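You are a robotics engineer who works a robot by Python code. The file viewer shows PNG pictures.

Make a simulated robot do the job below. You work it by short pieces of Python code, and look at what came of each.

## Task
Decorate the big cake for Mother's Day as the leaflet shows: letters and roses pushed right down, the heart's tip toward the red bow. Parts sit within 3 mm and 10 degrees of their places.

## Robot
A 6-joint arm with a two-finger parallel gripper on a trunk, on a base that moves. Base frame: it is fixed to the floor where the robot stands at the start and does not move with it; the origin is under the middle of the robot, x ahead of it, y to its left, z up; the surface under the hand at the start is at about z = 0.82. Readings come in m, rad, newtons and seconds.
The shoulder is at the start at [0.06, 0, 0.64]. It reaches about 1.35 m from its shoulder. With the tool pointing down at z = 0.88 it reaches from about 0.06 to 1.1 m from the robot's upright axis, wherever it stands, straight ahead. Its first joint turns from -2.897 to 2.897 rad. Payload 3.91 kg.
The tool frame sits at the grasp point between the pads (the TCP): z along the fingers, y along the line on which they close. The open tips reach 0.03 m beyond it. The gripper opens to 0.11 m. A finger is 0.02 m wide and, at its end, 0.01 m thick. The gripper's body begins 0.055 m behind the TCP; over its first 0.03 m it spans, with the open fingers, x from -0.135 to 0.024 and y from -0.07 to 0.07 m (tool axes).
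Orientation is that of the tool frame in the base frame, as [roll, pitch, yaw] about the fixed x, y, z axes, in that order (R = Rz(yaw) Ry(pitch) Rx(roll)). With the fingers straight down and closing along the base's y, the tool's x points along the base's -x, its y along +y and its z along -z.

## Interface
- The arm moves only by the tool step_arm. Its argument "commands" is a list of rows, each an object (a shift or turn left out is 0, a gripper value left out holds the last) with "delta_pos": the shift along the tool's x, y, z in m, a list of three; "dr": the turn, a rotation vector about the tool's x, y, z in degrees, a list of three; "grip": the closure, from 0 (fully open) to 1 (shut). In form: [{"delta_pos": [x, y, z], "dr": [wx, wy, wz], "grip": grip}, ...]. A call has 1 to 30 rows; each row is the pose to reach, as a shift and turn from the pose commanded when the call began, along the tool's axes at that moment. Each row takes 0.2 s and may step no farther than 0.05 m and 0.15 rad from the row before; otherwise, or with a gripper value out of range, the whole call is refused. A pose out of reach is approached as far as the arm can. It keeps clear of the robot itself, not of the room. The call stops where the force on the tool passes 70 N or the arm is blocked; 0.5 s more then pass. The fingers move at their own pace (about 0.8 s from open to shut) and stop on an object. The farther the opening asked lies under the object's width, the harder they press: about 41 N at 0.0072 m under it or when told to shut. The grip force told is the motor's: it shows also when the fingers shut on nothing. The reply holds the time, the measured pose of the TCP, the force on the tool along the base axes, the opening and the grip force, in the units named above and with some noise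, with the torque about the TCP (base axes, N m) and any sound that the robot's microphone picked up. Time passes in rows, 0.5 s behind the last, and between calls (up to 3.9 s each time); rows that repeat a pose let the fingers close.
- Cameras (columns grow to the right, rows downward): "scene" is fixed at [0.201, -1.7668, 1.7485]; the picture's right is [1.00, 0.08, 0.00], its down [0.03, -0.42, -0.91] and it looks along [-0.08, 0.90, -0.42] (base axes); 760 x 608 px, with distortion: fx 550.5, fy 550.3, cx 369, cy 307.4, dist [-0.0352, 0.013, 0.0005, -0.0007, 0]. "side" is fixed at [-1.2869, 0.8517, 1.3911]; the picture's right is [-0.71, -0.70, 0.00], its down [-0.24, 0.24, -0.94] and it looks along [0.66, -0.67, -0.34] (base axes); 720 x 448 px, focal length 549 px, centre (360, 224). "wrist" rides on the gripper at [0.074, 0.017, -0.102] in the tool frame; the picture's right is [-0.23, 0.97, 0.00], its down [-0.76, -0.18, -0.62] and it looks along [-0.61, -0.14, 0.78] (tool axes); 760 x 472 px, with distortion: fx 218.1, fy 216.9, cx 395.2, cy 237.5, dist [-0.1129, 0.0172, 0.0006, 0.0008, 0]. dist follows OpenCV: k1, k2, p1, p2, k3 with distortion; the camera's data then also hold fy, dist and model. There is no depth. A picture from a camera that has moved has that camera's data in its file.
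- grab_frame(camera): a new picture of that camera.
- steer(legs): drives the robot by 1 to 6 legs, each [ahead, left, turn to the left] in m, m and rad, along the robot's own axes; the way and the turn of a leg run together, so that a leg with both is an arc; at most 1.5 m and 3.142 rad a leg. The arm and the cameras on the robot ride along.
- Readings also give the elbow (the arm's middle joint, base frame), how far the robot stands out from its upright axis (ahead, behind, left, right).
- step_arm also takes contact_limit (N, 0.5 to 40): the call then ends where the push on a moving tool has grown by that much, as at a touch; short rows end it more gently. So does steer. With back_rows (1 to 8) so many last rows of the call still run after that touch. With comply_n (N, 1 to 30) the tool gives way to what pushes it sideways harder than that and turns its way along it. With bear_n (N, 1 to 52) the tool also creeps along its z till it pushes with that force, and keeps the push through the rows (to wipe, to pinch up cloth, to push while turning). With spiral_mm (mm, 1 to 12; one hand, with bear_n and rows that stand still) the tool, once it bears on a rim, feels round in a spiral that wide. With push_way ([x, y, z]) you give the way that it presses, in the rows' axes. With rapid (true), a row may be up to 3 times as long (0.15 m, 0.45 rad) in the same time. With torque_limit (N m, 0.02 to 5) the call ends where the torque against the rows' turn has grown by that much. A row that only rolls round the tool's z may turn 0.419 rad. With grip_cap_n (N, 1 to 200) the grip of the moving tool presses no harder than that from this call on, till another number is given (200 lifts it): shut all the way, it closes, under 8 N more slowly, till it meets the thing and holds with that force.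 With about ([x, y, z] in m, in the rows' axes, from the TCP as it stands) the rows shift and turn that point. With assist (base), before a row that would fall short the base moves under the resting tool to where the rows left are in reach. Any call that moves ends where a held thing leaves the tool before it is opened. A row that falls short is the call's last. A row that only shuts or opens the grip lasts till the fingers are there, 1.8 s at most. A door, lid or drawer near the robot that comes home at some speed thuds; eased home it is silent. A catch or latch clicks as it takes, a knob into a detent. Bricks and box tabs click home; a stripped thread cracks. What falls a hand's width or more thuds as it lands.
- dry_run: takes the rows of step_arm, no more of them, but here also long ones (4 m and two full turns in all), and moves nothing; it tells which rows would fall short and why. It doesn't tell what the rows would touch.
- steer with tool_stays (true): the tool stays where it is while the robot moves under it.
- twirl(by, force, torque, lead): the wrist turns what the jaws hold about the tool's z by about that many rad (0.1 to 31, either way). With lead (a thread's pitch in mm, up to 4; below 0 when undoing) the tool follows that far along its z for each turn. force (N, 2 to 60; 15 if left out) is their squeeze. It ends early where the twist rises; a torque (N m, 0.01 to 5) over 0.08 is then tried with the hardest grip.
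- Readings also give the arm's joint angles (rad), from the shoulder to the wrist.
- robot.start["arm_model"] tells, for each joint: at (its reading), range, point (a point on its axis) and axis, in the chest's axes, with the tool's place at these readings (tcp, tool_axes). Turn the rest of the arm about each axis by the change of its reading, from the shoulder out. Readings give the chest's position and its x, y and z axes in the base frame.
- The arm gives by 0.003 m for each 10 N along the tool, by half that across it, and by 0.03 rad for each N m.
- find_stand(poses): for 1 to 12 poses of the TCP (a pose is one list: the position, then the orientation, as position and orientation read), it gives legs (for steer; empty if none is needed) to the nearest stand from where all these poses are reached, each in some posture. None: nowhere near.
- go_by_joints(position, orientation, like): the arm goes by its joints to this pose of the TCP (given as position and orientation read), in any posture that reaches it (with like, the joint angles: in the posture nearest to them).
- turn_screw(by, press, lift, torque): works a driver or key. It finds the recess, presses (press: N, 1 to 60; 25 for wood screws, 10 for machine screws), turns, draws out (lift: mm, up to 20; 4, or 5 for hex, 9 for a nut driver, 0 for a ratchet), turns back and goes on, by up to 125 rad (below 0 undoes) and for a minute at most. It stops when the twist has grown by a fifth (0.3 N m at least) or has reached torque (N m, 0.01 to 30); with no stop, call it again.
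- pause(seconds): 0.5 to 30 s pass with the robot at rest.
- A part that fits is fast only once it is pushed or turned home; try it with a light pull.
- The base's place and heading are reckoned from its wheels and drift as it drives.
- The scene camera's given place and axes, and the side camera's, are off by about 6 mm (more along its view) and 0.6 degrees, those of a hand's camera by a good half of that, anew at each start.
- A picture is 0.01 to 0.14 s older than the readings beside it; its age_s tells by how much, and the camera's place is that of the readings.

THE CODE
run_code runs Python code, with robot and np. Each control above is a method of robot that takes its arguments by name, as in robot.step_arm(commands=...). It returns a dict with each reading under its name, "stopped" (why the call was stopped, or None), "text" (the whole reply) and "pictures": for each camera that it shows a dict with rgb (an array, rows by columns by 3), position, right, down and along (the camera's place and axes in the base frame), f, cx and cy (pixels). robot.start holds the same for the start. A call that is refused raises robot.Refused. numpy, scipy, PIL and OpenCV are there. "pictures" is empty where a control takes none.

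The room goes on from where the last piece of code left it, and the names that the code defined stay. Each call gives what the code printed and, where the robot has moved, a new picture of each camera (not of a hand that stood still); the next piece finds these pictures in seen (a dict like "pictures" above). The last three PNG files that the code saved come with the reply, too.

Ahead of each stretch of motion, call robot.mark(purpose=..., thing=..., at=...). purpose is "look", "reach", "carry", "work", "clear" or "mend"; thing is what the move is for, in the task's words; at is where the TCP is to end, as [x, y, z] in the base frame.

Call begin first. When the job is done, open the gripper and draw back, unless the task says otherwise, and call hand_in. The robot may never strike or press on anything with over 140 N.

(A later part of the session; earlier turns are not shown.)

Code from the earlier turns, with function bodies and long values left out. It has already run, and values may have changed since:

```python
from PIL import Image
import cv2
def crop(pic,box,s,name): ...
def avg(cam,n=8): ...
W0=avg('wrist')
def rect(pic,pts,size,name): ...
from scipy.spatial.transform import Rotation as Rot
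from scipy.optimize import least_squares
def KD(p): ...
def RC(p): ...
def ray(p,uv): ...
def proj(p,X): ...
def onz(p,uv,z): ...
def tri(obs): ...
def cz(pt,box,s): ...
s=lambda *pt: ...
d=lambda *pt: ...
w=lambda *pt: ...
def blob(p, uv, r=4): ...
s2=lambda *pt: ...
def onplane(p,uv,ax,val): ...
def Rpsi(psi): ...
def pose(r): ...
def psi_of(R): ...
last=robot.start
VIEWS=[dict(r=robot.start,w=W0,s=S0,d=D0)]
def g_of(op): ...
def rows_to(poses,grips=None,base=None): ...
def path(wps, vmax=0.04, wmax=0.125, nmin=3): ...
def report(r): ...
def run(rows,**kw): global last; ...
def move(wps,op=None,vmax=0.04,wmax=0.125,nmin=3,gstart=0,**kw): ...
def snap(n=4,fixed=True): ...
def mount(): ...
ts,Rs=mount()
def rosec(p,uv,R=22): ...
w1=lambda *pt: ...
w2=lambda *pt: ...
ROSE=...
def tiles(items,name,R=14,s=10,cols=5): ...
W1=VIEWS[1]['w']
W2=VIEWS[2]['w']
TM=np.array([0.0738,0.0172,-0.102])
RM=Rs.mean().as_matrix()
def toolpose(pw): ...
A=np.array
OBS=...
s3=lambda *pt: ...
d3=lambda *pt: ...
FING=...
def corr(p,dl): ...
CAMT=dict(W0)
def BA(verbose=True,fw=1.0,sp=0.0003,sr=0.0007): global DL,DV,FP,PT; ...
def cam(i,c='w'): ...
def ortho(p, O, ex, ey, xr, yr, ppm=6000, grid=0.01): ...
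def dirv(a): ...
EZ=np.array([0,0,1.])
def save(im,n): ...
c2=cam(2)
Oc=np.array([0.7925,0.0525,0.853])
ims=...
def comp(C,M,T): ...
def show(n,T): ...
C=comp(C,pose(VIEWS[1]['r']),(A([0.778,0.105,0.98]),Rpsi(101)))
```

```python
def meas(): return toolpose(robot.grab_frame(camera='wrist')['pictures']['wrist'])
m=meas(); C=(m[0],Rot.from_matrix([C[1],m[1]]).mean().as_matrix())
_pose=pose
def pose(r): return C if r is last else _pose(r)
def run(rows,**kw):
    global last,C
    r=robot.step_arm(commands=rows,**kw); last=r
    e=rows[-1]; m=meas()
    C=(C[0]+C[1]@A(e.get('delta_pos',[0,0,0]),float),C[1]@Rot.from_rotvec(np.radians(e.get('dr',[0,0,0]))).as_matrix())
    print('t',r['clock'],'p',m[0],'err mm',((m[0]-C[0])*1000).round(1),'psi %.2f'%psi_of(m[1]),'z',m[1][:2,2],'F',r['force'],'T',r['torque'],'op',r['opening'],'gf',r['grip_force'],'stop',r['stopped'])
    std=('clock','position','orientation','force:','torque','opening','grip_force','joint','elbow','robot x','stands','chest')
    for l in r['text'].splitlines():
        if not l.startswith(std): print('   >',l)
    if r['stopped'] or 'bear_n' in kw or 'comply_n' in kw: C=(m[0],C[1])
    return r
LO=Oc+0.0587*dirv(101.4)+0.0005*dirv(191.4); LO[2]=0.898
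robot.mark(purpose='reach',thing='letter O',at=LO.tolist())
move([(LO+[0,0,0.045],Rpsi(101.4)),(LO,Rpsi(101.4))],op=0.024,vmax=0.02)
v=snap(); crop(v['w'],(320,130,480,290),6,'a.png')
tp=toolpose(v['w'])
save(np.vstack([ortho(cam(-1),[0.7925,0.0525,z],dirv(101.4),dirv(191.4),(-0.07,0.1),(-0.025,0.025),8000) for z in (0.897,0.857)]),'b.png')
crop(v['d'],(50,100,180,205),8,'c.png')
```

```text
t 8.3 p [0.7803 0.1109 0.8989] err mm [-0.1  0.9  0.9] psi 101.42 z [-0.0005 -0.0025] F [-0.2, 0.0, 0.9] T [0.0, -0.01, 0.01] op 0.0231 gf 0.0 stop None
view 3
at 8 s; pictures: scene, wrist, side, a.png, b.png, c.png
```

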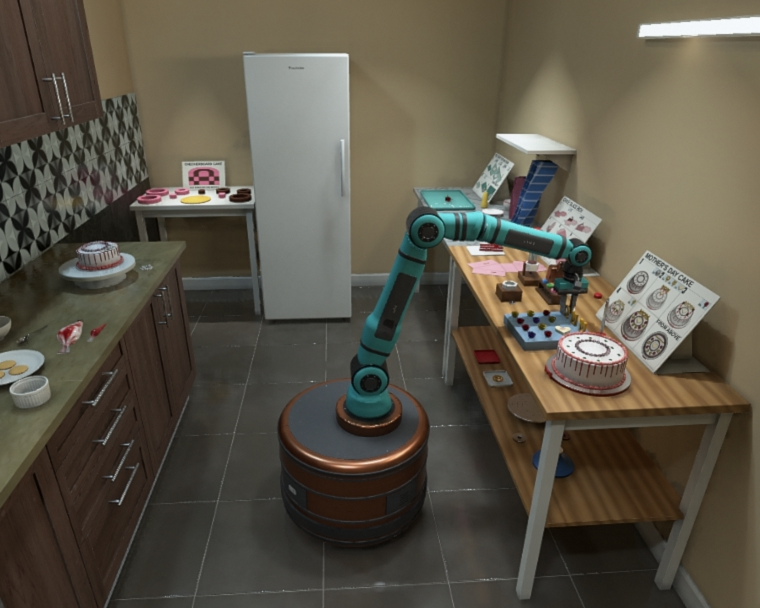

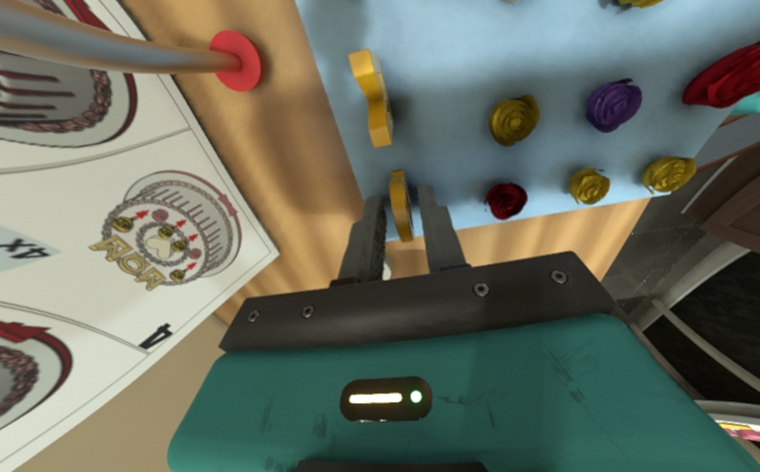

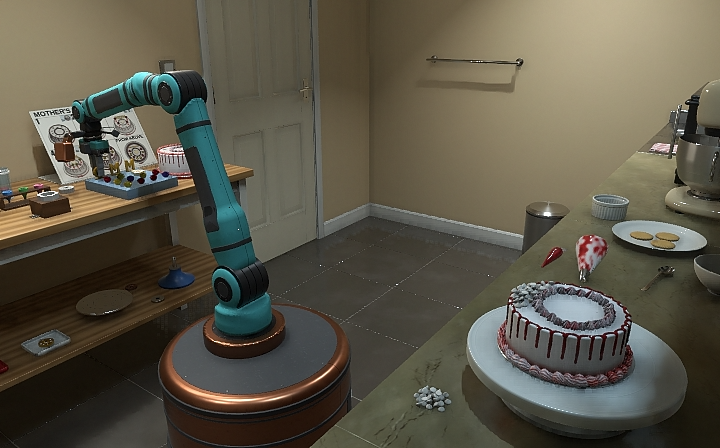

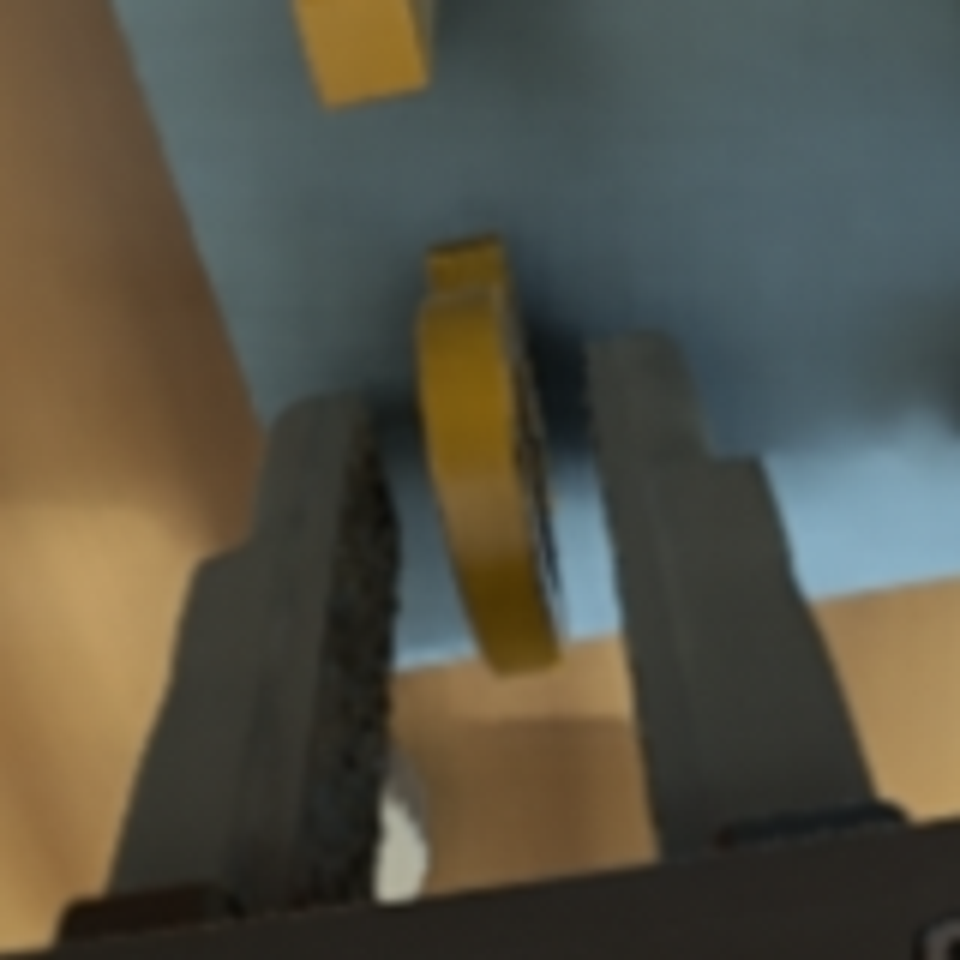

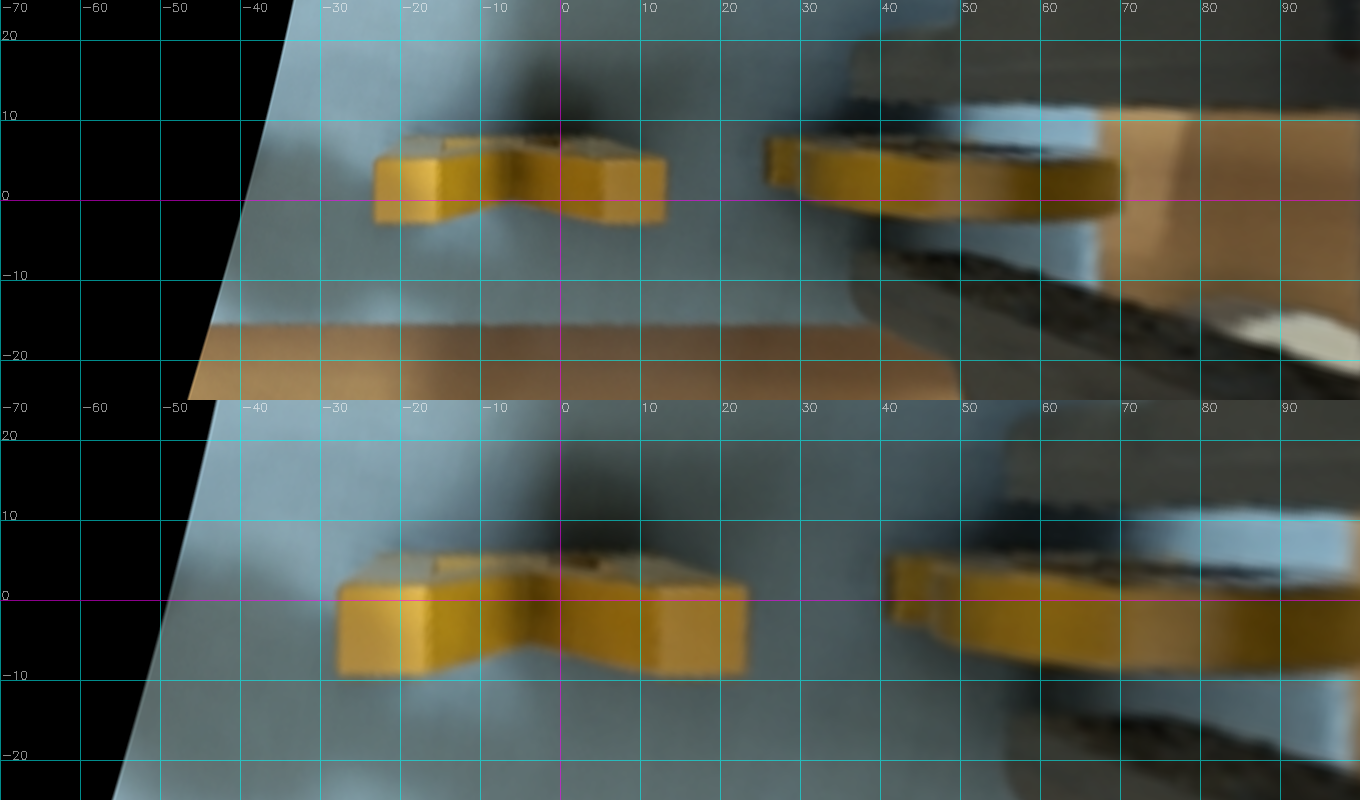

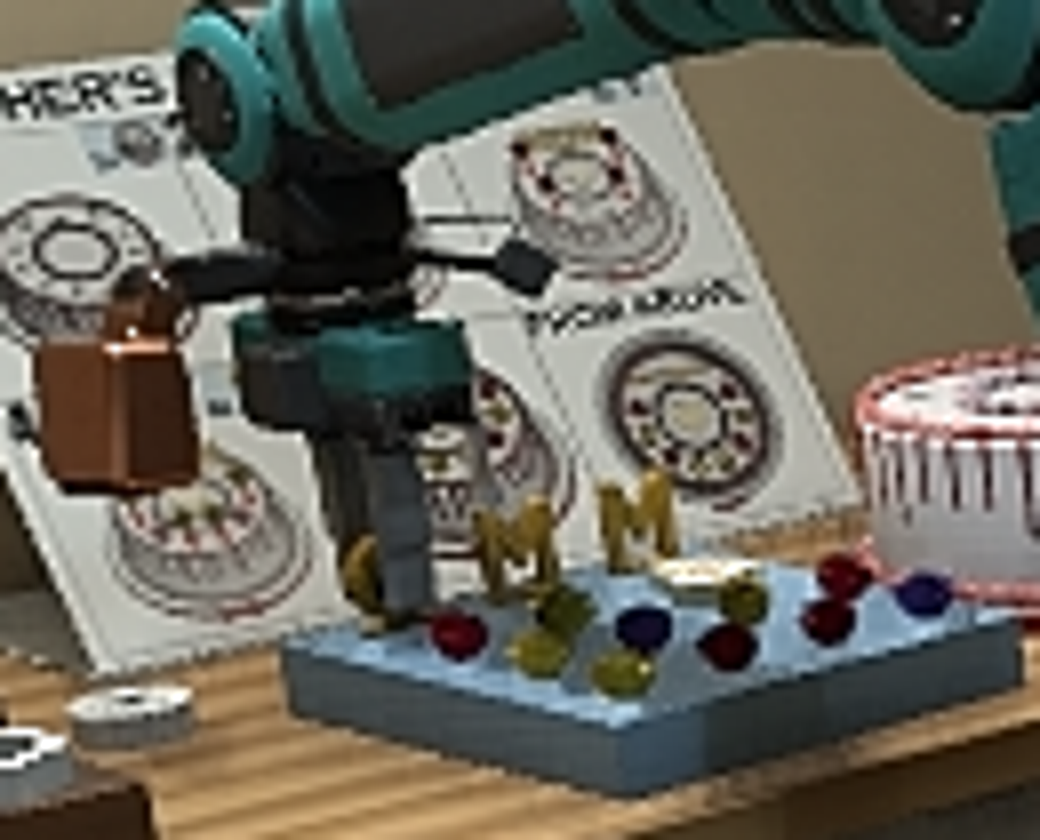

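```python
run([{'grip':1.0}],grip_cap_n=20)
v=snap(fixed=False); crop(v['w'],(320,130,480,290),5,'a.png')
robot.mark(purpose='carry',thing='letter O',at=[0.8375,-0.2215,0.954])
move([(LO+[0,0,0.05],Rpsi(101.4))],vmax=0.015)
v=snap(); crop(v['w'],(320,130,480,290),5,'b.png')
crop(v['d'],(50,100,180,205),8,'c.png')
```

```text
t 9.2 p [0.7792 0.1108 0.8986] err mm [-1.2  0.8  0.6] psi 101.37 z [-0.0025 -0.0038] F [-1.3, 0.1, 0.0] T [0.06, 0.02, -0.01] op 0.0078 gf 18.5 stop None
   > mean force: [-0.15, 0.03, -0.13]
view 4
t 10.8 p [0.7792 0.1105 0.9484] err mm [-1.2  0.6  0.4] psi 101.38 z [-0.0022 -0.0023] F [0.9, -0.2, 0.1] T [-0.04, 0.0, -0.04] op 0.0077 gf 18.3 stop None
view 5
at 11 s; pictures: scene, wrist, side, a.png, b.png, c.png
```

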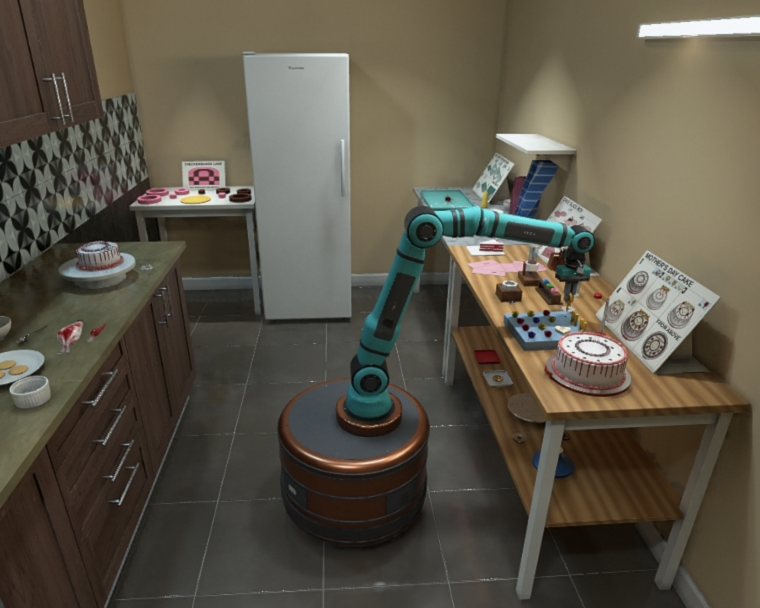

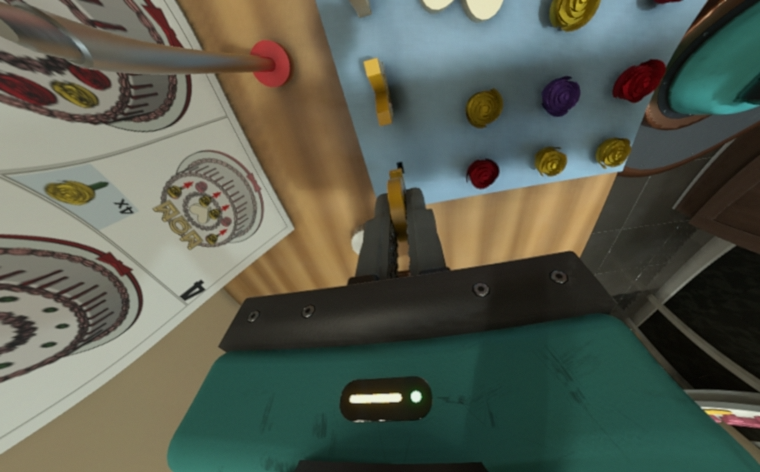

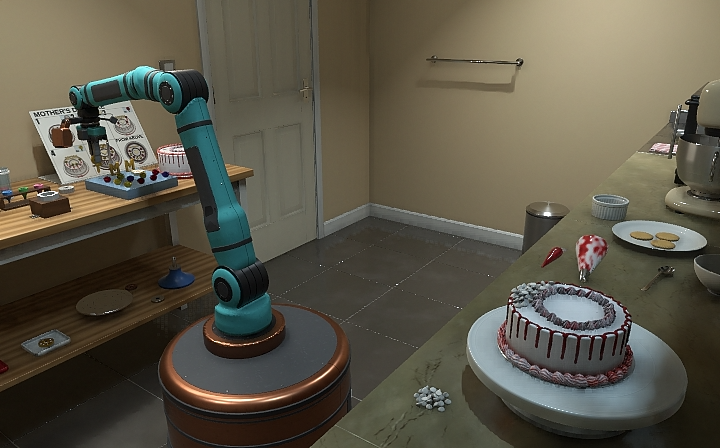

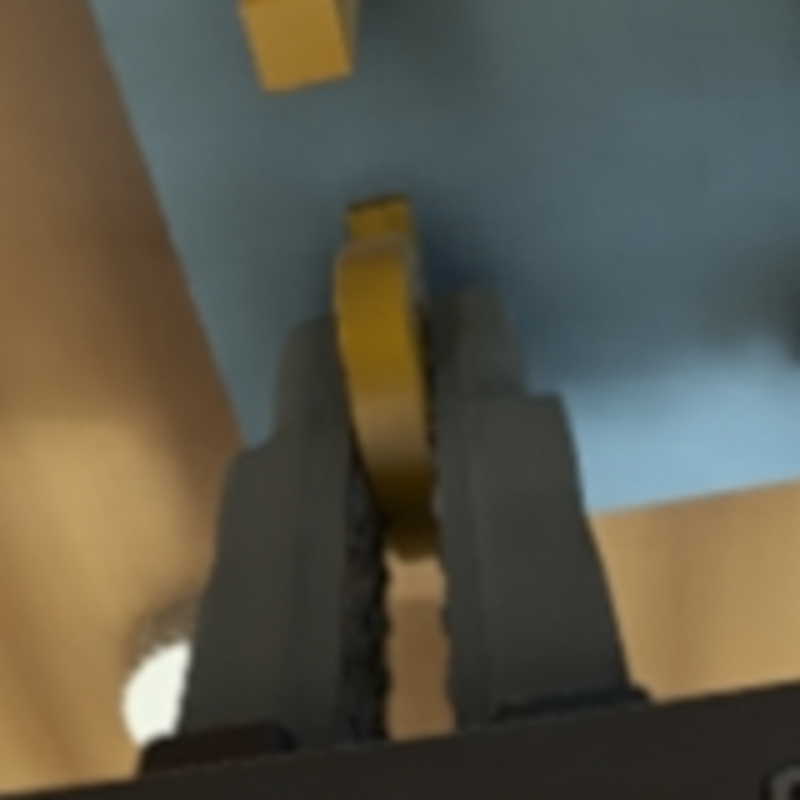

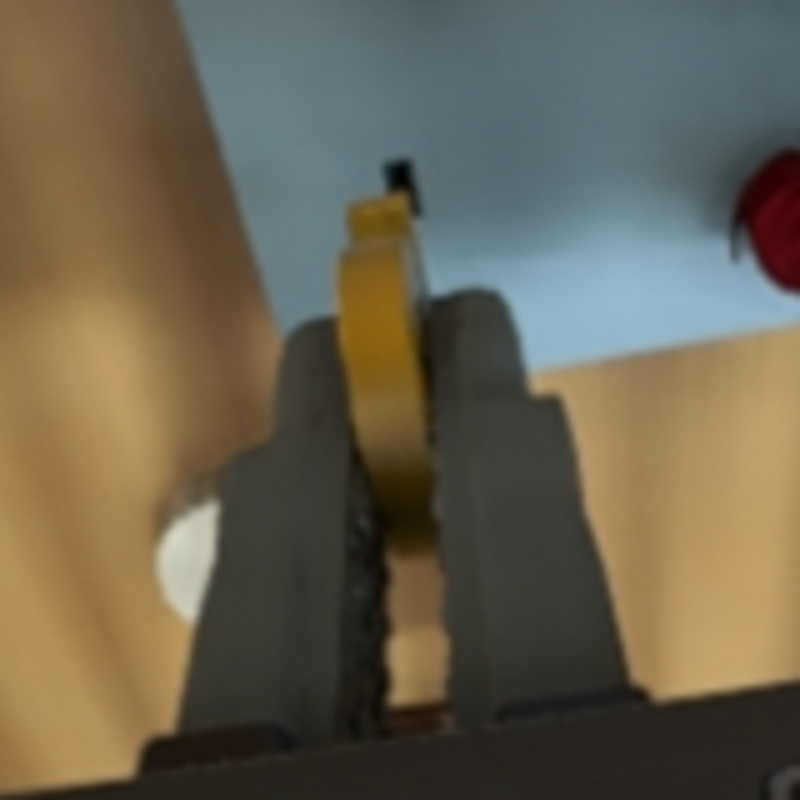

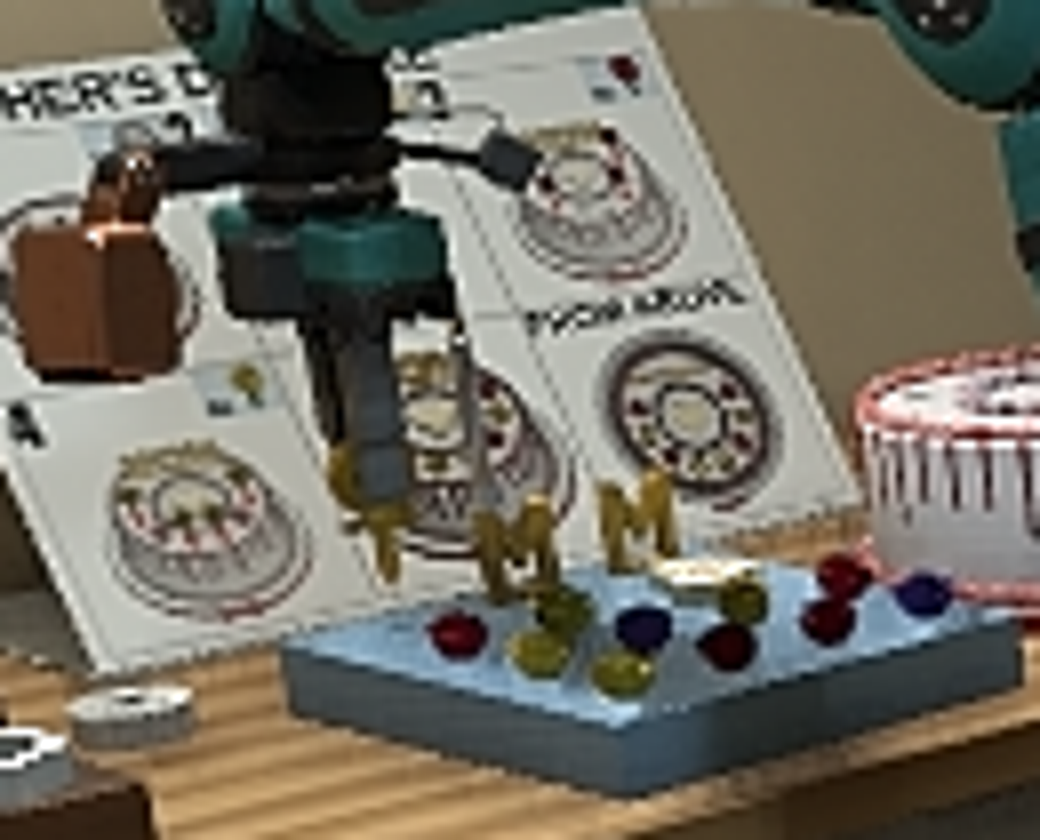

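```python
move([([0.781,0.103,0.988],Rpsi(101.4)),([0.80,-0.02,1.012],Rpsi(100.7)),([0.8375,-0.2215,0.997],Rpsi(99.5))])
v=snap(); crop(v['w'],(280,0,640,290),4,'a.png')
crop(v['d'],(120,90,250,195),8,'b.png');crop(v['s'],(540,270,650,380),8,'c.png')
```

```text
t 14.2 p [ 0.8373 -0.2193  0.9967] err mm [-0.2  2.2 -0.3] psi 99.58 z [-0.0046  0.0058] F [0.1, 0.3, -0.6] T [-0.03, 0.03, 0.02] op 0.0077 gf 18.4 stop None
view 6
at 14 s; pictures: scene, wrist, side, a.png, b.png, c.png
```

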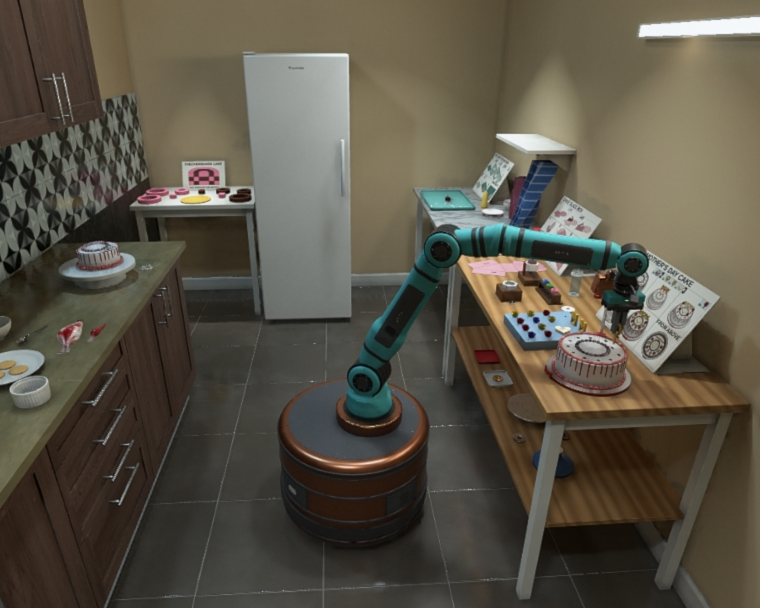

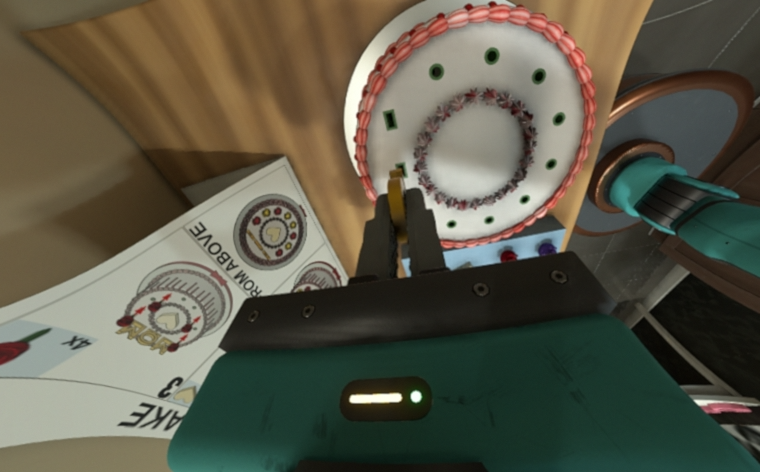

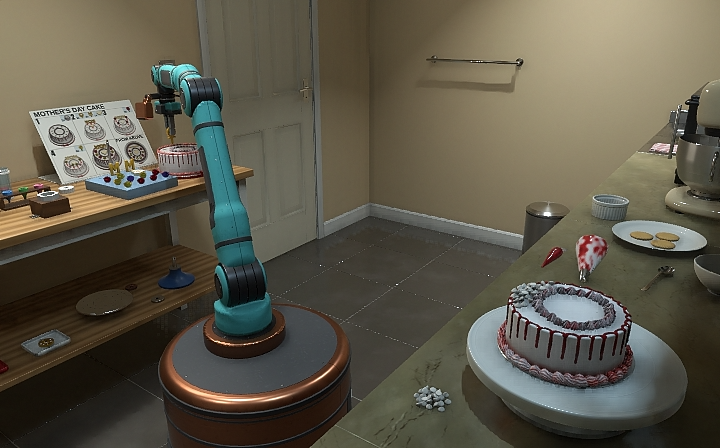

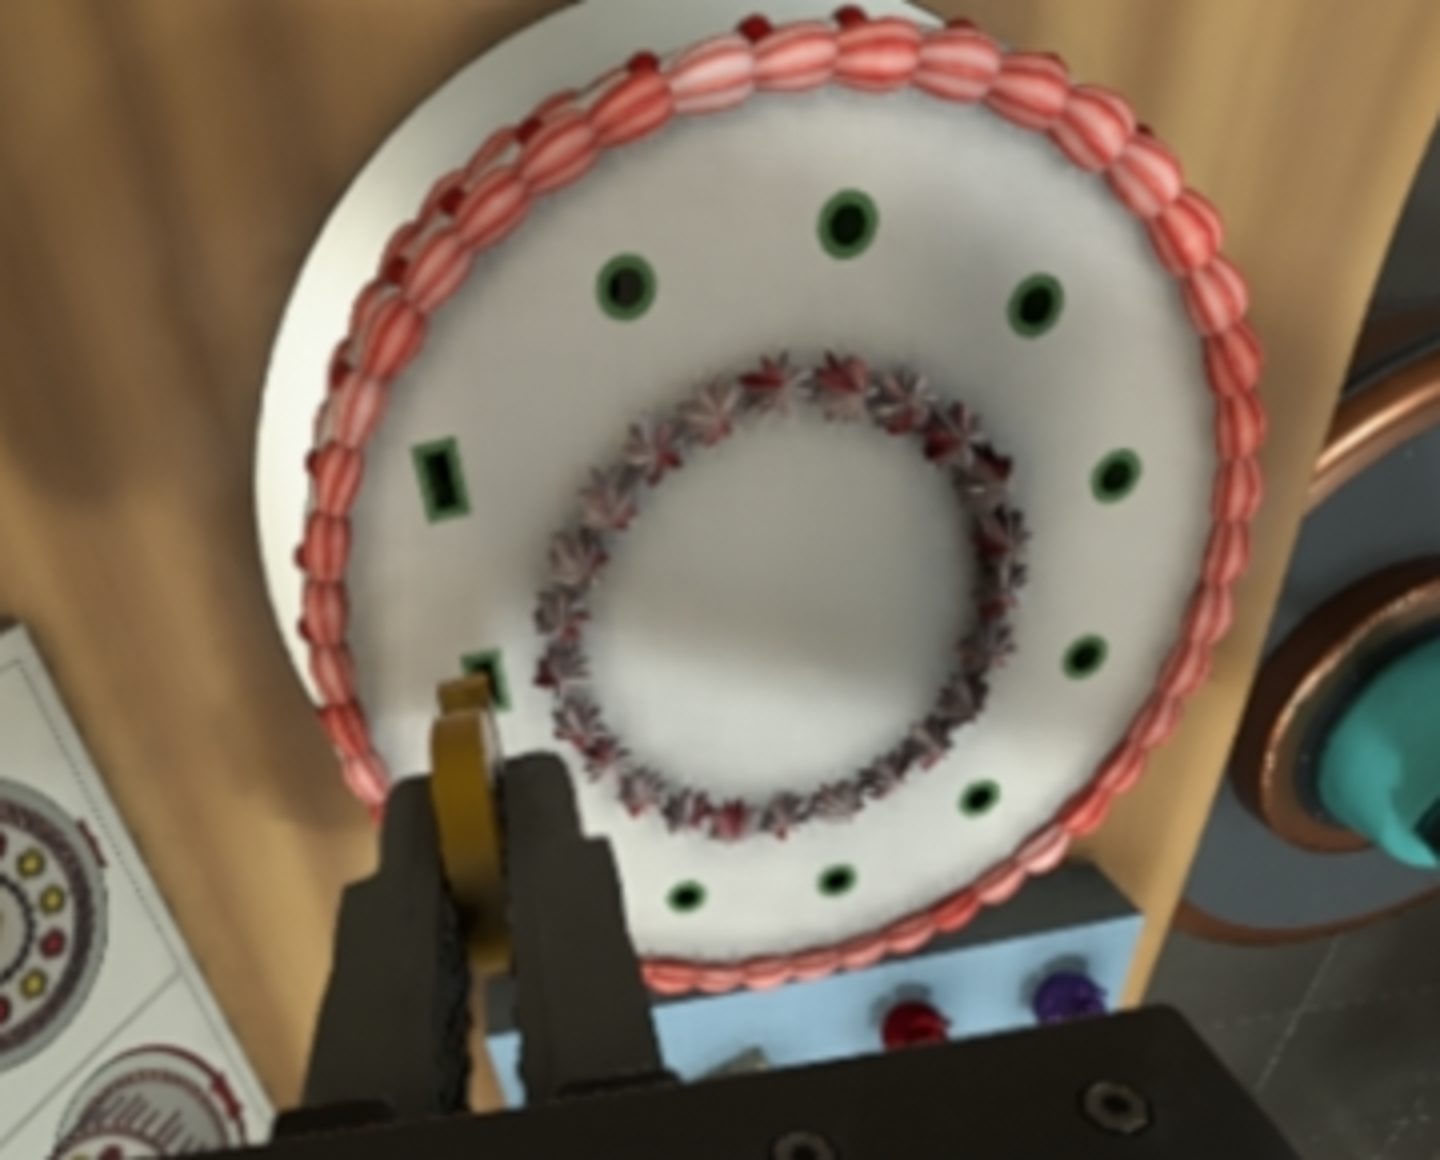

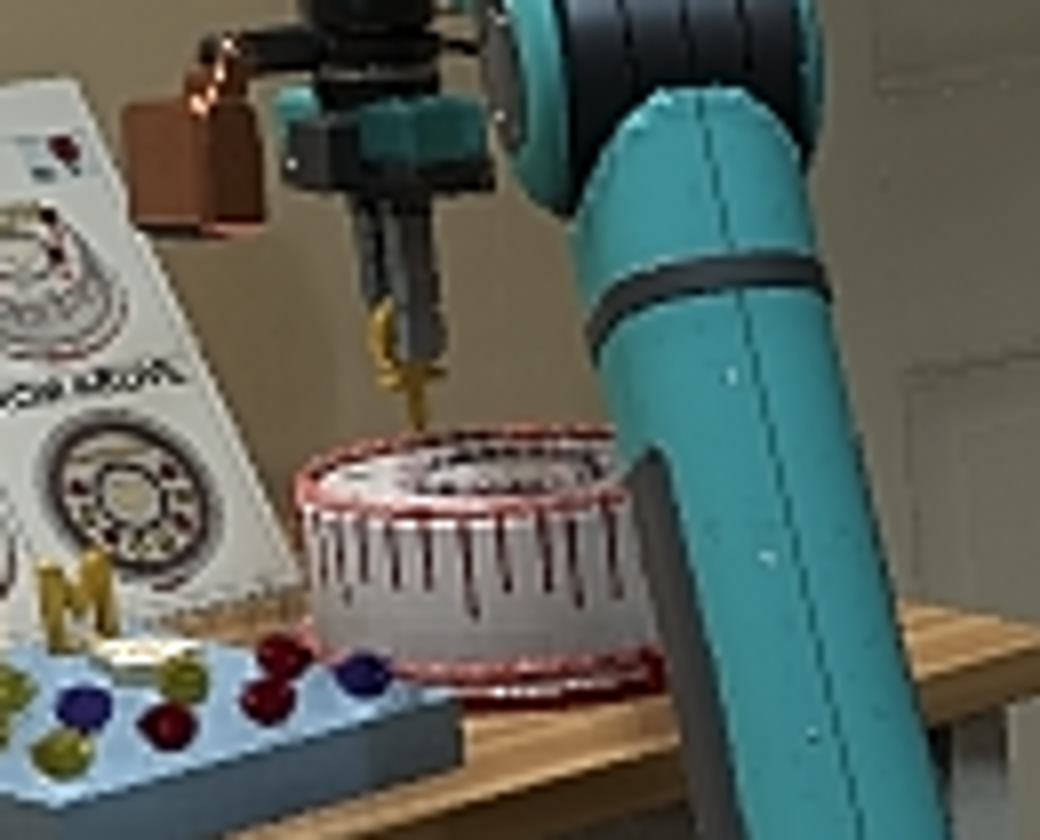

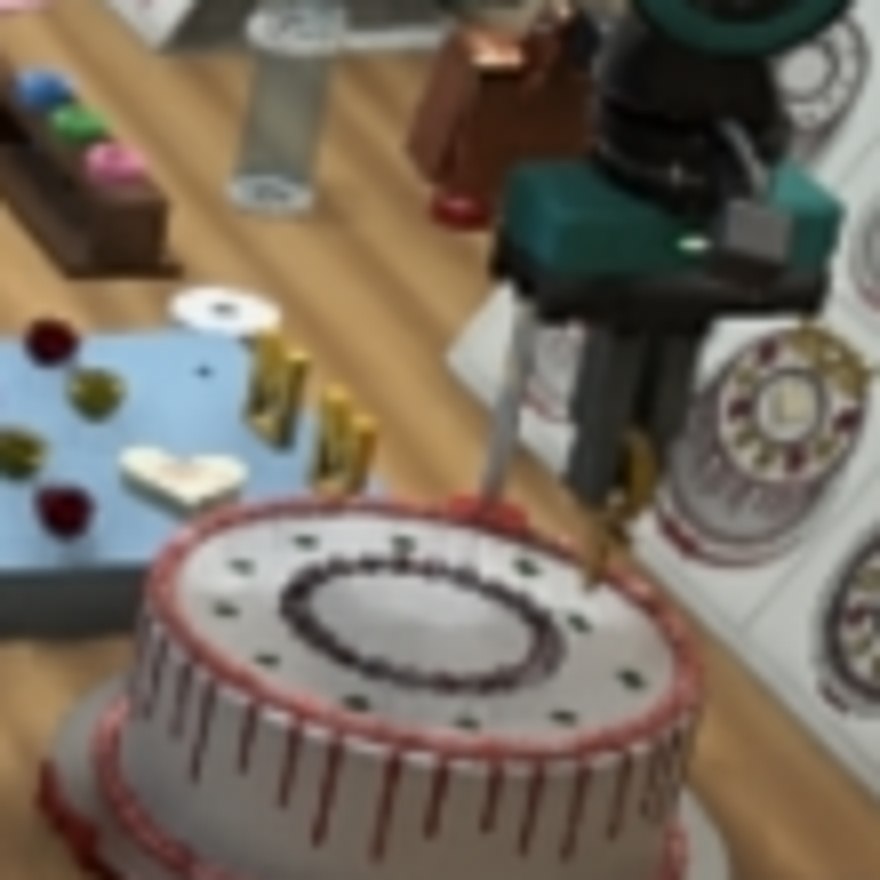

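```python
from scipy.ndimage import binary_fill_holes
EX=A([1.,0,0]);EY=A([0,1.,0])
def markobs(p,X,h=0.011):
    ppm=8000; im=ortho(p,X,EX,EY,(-h,h),(-h,h),ppm,0)[...,0].astype(float)
    n=im.shape[0]; bg=np.percentile(im,65); th=bg*0.68
    m=binary_fill_holes(im<th).astype(np.uint8); k,L=cv2.connectedComponents(m); l=L[n//2,n//2]
    if l==0: return None
    yy,xx=np.nonzero(L==l)
    if min(xx.min(),yy.min())==0 or max(xx.max(),yy.max())>=n-1: return None
    off=A([xx.mean()/ppm-h,h-yy.mean()/ppm,0]); return proj(p,X+off),off,len(xx)/ppm**2*1e6
def addmarks(i,ks,sg=0.2):
    global OBS
    for k in ks:
        o=markobs(cam(i),PT['m%d'%k])
        if o is None: print(k,'none'); continue
        print(i,k,(o[1][:2]*1000).round(2),round(o[2]))
        OBS=[q for q in OBS if not(q[0]==i and q[1]=='w' and q[2]=='m%d'%k)]+[(i,'w','m%d'%k,o[0],sg)]
def roseobs(p,X,h=0.017):
    ppm=5000; d_=X-p['position']; d_/=np.linalg.norm(d_); ex=np.cross(d_,EY); ex/=np.linalg.norm(ex); ey=np.cross(ex,d_)
    a=ortho(p,X,ex,ey,(-h,h),(-h,h),ppm,0).astype(float); r,g,b=a[...,0],a[...,1],a[...,2]; n=len(a)
    yy,xx=np.mgrid[:n,:n]; cir=np.hypot(xx-n/2,yy-n/2)<0.0145*ppm
    m=binary_fill_holes(cv2.morphologyEx(((r>0.97*np.minimum(g,b))&cir).astype(np.uint8),cv2.MORPH_CLOSE,np.ones((7,7))))
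    yy,xx=np.nonzero(m); off=ex*(xx.mean()/ppm-h)+ey*(h-yy.mean()/ppm)
    return proj(p,X+off),off,2*np.sqrt(m.sum()/np.pi)/ppm*1000
def addroses(i,ns,sg=0.7):
    global OBS
    for n in ns:
        o=roseobs(cam(i),PT[n]); print(i,n,(o[1]*1000).round(1),round(o[2],1))
        OBS=[q for q in OBS if not(q[0]==i and q[1]=='w' and q[2]==n)]+[(i,'w',n,o[0],sg)]
addmarks(1,range(11)); addmarks(6,[0,1,2,3,4,5,6,7,10])
addroses(3,['R4','Y4','P2','Y3'],1.0); addroses(5,['R4','Y4','P2','Y3','R2'])
def LP(s_,t_,z): return A([0.7925,0.0525,z])+s_/1000*dirv(101.4)+t_/1000*dirv(191.4)
for n,a,b in [('Ma',(-24.2,4.2),(-23.2,5.3)),('Mb',(-24.2,-4.2),(-23.3,-2.9)),('Mc',(13.2,4.3),(13.2,5.3)),('Md',(13.3,-4.2),(13.2,-2.9))]:
    OBS+=[(2,'w',n,proj(cam(2),LP(*a,0.891)),0.4),(3,'w',n,proj(cam(3),LP(*b,0.897)),0.4)]
FING+=[(1,0.01155,tuple(cz((585,342),(320,130),6))),(1,-0.01155,tuple(cz((365,393),(320,130),6)))]
BA()
for n in PT: print(n,PT[n])
```

```text
1 0 [0.1  0.06] 76
1 1 [-0.04  0.16] 78
1 2 [-0.    0.05] 82
1 3 [-0.07  0.11] 84
1 4 [0.01 0.08] 83
1 5 [0.06 0.09] 84
1 6 [0.04 0.04] 82
1 7 [0.05 0.02] 81
1 8 [ 0.15 -0.01] 113
1 9 [0.1  0.26] 109
1 10 [ 0.01 -0.08] 114
6 0 [-2.01  2.88] 75
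6 1 [-2.16  2.89] 77
6 2 [-2.32  2.66] 76
6 3 [-2.46  2.71] 82
6 4 [-2.53  2.55] 83
6 5 [-2.31  2.58] 89
6 6 [-2.24  2.52] 89
6 7 [-1.97  2.55] 86
6 10 [-1.94  2.73] 120
3 R4 [-0.6  0.4  0.5] 26.0
3 Y4 [-0.7  1.   0.5] 26.9
3 P2 [-0.5  1.1  0.5] 25.4
3 Y3 [ 0.7  0.9 -0.3] 25.2
5 R4 [-1.2  0.5  0.7] 26.2
5 Y4 [-1.   1.   0.5] 27.0
5 P2 [-1.3  0.9  0.9] 25.7
5 Y3 [-0.1  0.7  0.3] 26.1
5 R2 [-0.9  0.8  0.9] 26.7
0 w 23 rms 0.21 max 0.67 P1
1 w 23 rms 0.17 max 0.49 R4
2 w 13 rms 0.16 max 0.56 Y3
0 s 23 rms 0.14 max 0.35 m9
0 d 13 rms 0.25 max 0.99 c1
6 w 9 rms 0.04 max 0.10 m10
3 w 8 rms 0.42 max 1.50 Y3
5 w 5 rms 0.30 max 0.59 P2
fing [-0.2 -0.   0.3 -0.3 -0.5  0.4  0.   0.9 -0.4  0.3  0.9 -0.4 -1.2  0.8  0.3 -0.7]
cost 45.53431279926508 DLw [-0.0038 -0.0008  0.0052 -0.0057  0.0007 -0.0079] sd [0.0002 0.0005 0.0007 0.0014 0.0012 0.0015] FP [0.0095 0.0298]
0 [ 0.0005 -0.0003  0.0002  0.0002  0.0008 -0.0009]
1 [ 0.      0.0002 -0.0004 -0.0002 -0.0003  0.0004]
2 [ 0.0004  0.0003  0.0001 -0.0003  0.0002  0.0005]
3 [-0.     -0.     -0.0002  0.0001  0.0002 -0.0001]
5 [-0.0002 -0.0002  0.      0.0001 -0.0002 -0.0002]
6 [-0.0002 -0.0005 -0.0001  0.0004 -0.0004 -0.0001]
Ma [0.7921 0.0284 0.8967]
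Mb [0.8    0.03   0.8977]
Mc [0.7847 0.0634 0.9   ]
Md [0.7927 0.0653 0.8985]
P1 [ 0.6222 -0.0699  0.8659]
P2 [0.6595 0.0473 0.8656]
R1 [ 0.611  -0.0173  0.8658]
R2 [0.6014 0.0341 0.8658]
R3 [ 0.68   -0.0587  0.8657]
R4 [0.7083 0.1105 0.8655]
Y1 [0.5903 0.0873 0.8658]
Y2 [ 0.6697 -0.006   0.8659]
Y3 [0.6486 0.0985 0.8656]
Y4 [0.7174 0.0582 0.8659]
c1 [0.5551 0.1083 0.8532]
c2 [ 0.5982 -0.1036  0.8527]
c4 [0.8    0.1562 0.8558]
m0 [ 0.7866 -0.1599  0.9105]
m1 [ 0.7476 -0.1634  0.9106]
m10 [ 0.8431 -0.2623  0.9106]
m2 [ 0.7163 -0.1868  0.9106]
m3 [ 0.7017 -0.2229  0.9106]
m4 [ 0.7081 -0.2614  0.9106]
m5 [ 0.7338 -0.2907  0.9105]
m6 [ 0.7709 -0.3026  0.9105]
m7 [ 0.8088 -0.2933  0.9105]
m8 [ 0.8291 -0.178   0.9106]
m9 [ 0.8357 -0.2202  0.9105]
at 14 s; pictures: none, as the robot has not moved
```

```python
def camT(i):
    q=dict(VIEWS[i]['w']); q['position']=TM; q['right'],q['down'],q['along']=RM.T; return corr(q,DL['w'])
def tp(i):
    # tool pose incl. per-view correction
    c=cam(i); t=camT(i); R=RC(c)@RC(t).T; return c['position']-R@t['position'],R
def toolview(i,z,h=0.025,ppm=12000,grid=0.005): return ortho(camT(i),[0,0,z],EY,EX,(-h,h),(-h,h),ppm,grid)
for i in (4,5,6): show(i,tp(i))
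p,R=tp(6); print('slot in tool',R.T@(PT['m9']-p))
p5,R5=tp(5)
save(np.hstack([toolview(5,p5[2]-0.8545,ppm=10000),toolview(6,p[2]-0.9105,ppm=10000),toolview(6,0.040,ppm=10000)]),'a.png')
ims=[ortho(cam(6,'d'),p,dirv(99.5),EZ,(-0.04,0.04),(-0.1,0.01),6000),ortho(cam(6,'s'),p,dirv(9.5),EZ,(-0.04,0.04),(-0.1,0.01),6000),ortho(cam(5,'d'),p5,dirv(101.4),EZ,(-0.04,0.04),(-0.1,0.01),6000)]
save(np.hstack(ims),'b.png')
```

```text
4 [0.7792 0.1108 0.8986] psi 101.37 z [-0.0025 -0.0038]
5 [0.7794 0.1104 0.9483] psi 101.38 z [-0.0019 -0.0024]
6 [ 0.8375 -0.2198  0.9964] psi 99.57 z [-0.0043  0.0054]
slot in tool [0.0006 0.0015 0.0859]
at 14 s; pictures: a.png, b.png
```

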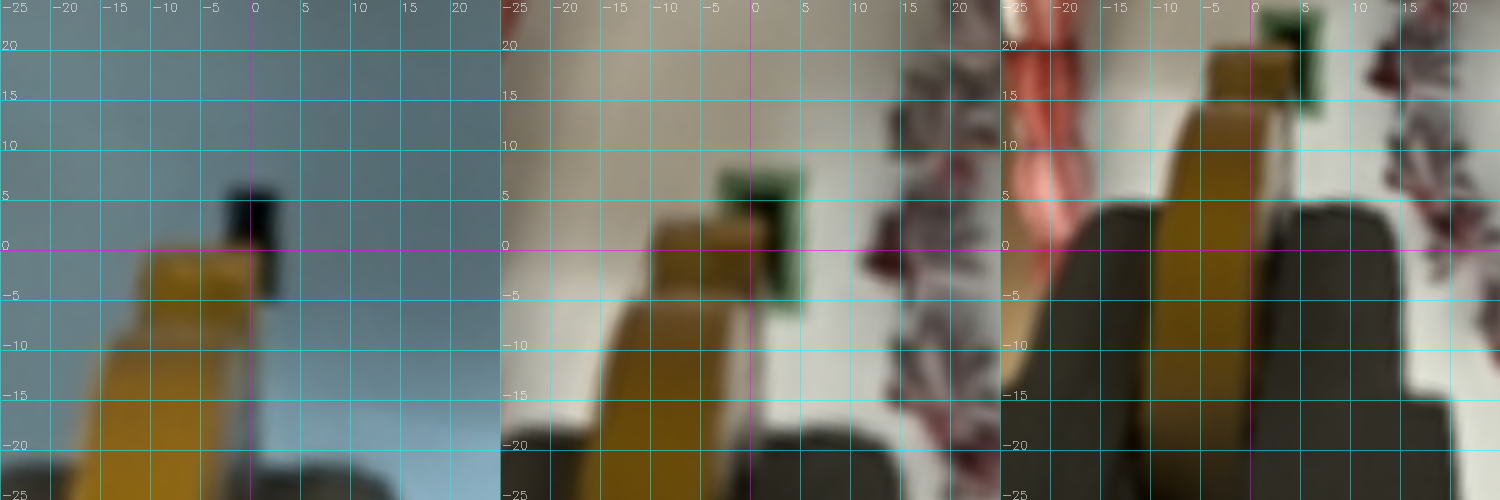

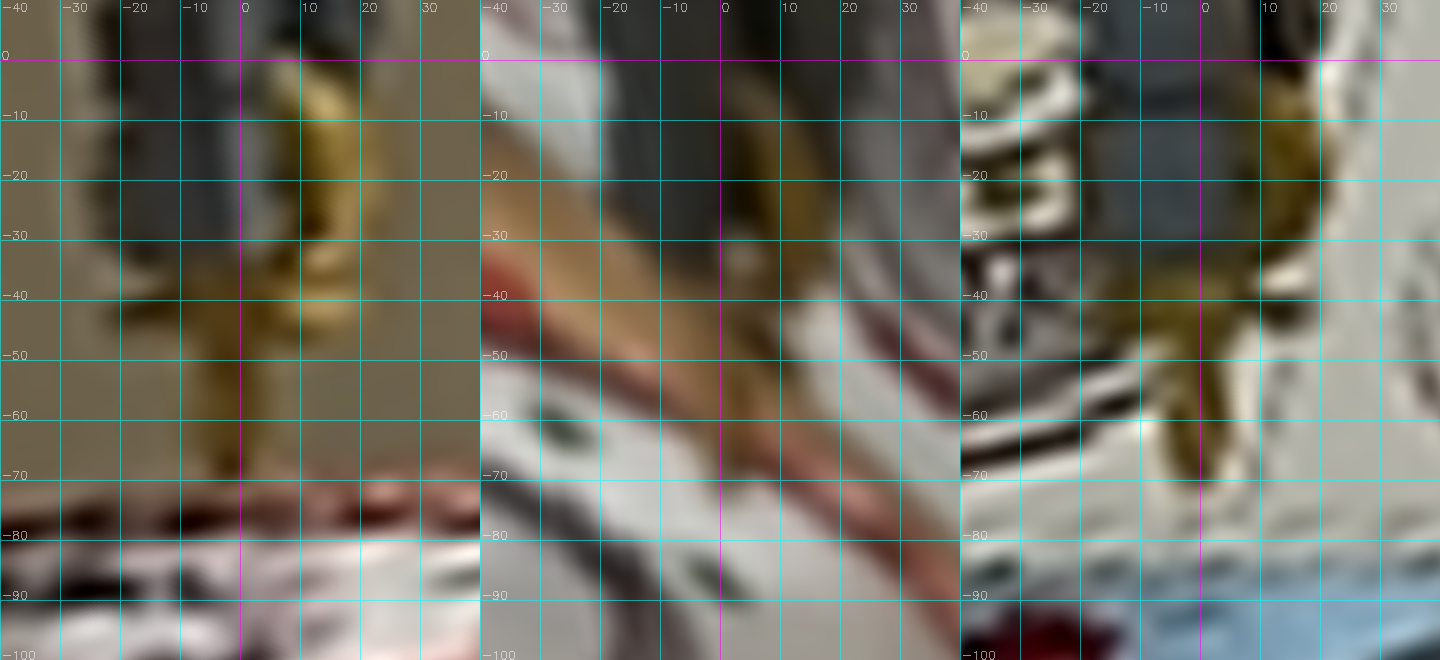

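```python
PEG=A([0.0007,0.0002,0.071])
def tiperr(target,peg):
    p,R=meas(); e=target-(p+R@peg); return e
TG=PT['m9']+ (toolpose(VIEWS[6]['w'])[0]-tp(6)[0])+A([0.0002,0,0])
e=tiperr(TG,PEG); print(e)
move([(C[0]+[e[0],e[1],e[2]+0.003],Rpsi(99.5))],vmax=0.01,nmin=2)
print(tiperr(TG,PEG))
v=snap(fixed=False); addmarks(7,[1,2,3,4,5,6,7,10])
```

```text
[-0.0012 -0.0001 -0.0149]
t 15.0 p [ 0.8355 -0.22    0.9853] err mm [-0.8  1.6  0.2] psi 99.52 z [-0.0042  0.0062] F [0.2, -0.8, 0.5] T [0.02, 0.04, 0.01] op 0.0077 gf 18.8 stop None
[ 0.0006  0.0006 -0.0035]
view 7
7 1 [ 1.18 -1.59] 74
7 2 [ 1.38 -1.36] 77
7 3 [ 1.37 -1.13] 80
7 4 [ 1.28 -0.97] 83
7 5 [ 1.16 -0.78] 86
7 6 [ 0.98 -0.75] 84
7 7 [ 0.78 -0.8 ] 83
7 10 [ 0.57 -0.99] 116
at 15 s; pictures: scene, wrist, side
```

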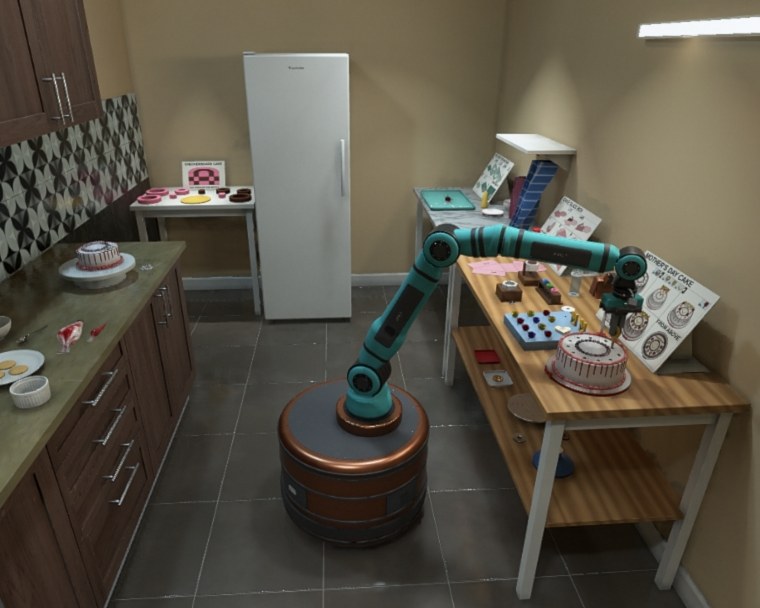

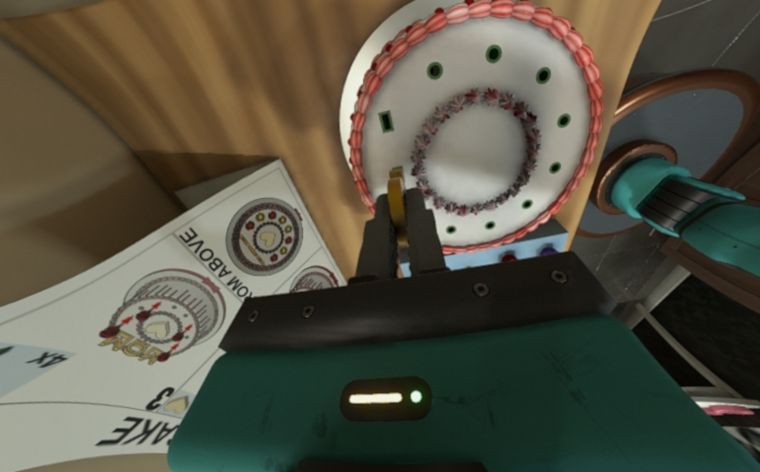

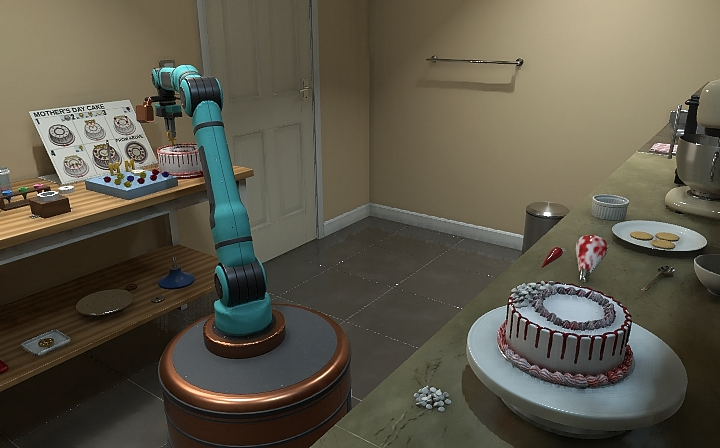

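```python
show('v7',toolpose(VIEWS[7]['w']))
for j in range(6):
    f=robot.grab_frame(camera='wrist'); pw=f['pictures']['wrist']; show(pw['age_s'],toolpose(pw))
    c=corr(pw,DL['w']); print([ (markobs(c,PT['m%d'%k])[1][:2]*1000).round(2) for k in (2,5,7,10)])
```

```text
v7 [ 0.8355 -0.22    0.9853] psi 99.52 z [-0.0042  0.0062]
0.049 [ 0.8355 -0.22    0.9853] psi 99.52 z [-0.0042  0.0062]
[array([ 1.38, -1.36]), array([ 1.17, -0.78]), array([ 0.78, -0.8 ]), array([ 0.58, -0.99])]
0.049 [ 0.8355 -0.22    0.9853] psi 99.52 z [-0.0042  0.0062]
[array([ 1.37, -1.36]), array([ 1.16, -0.79]), array([ 0.78, -0.8 ]), array([ 0.58, -0.99])]
0.049 [ 0.8355 -0.22    0.9853] psi 99.52 z [-0.0042  0.0062]
[array([ 1.37, -1.36]), array([ 1.16, -0.79]), array([ 0.79, -0.8 ]), array([ 0.58, -0.99])]
0.049 [ 0.8355 -0.22    0.9853] psi 99.52 z [-0.0042  0.0062]
[array([ 1.37, -1.36]), array([ 1.16, -0.79]), array([ 0.79, -0.8 ]), array([ 0.58, -1.  ])]
0.049 [ 0.8355 -0.22    0.9853] psi 99.52 z [-0.0042  0.0062]
[array([ 1.37, -1.36]), array([ 1.17, -0.79]), array([ 0.79, -0.8 ]), array([ 0.58, -1.  ])]
0.049 [ 0.8355 -0.22    0.9853] psi 99.52 z [-0.0042  0.0062]
[array([ 1.37, -1.35]), array([ 1.17, -0.79]), array([ 0.79, -0.8 ]), array([ 0.58, -1.  ])]
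at 15 s; pictures: none, as the robot has not moved
```

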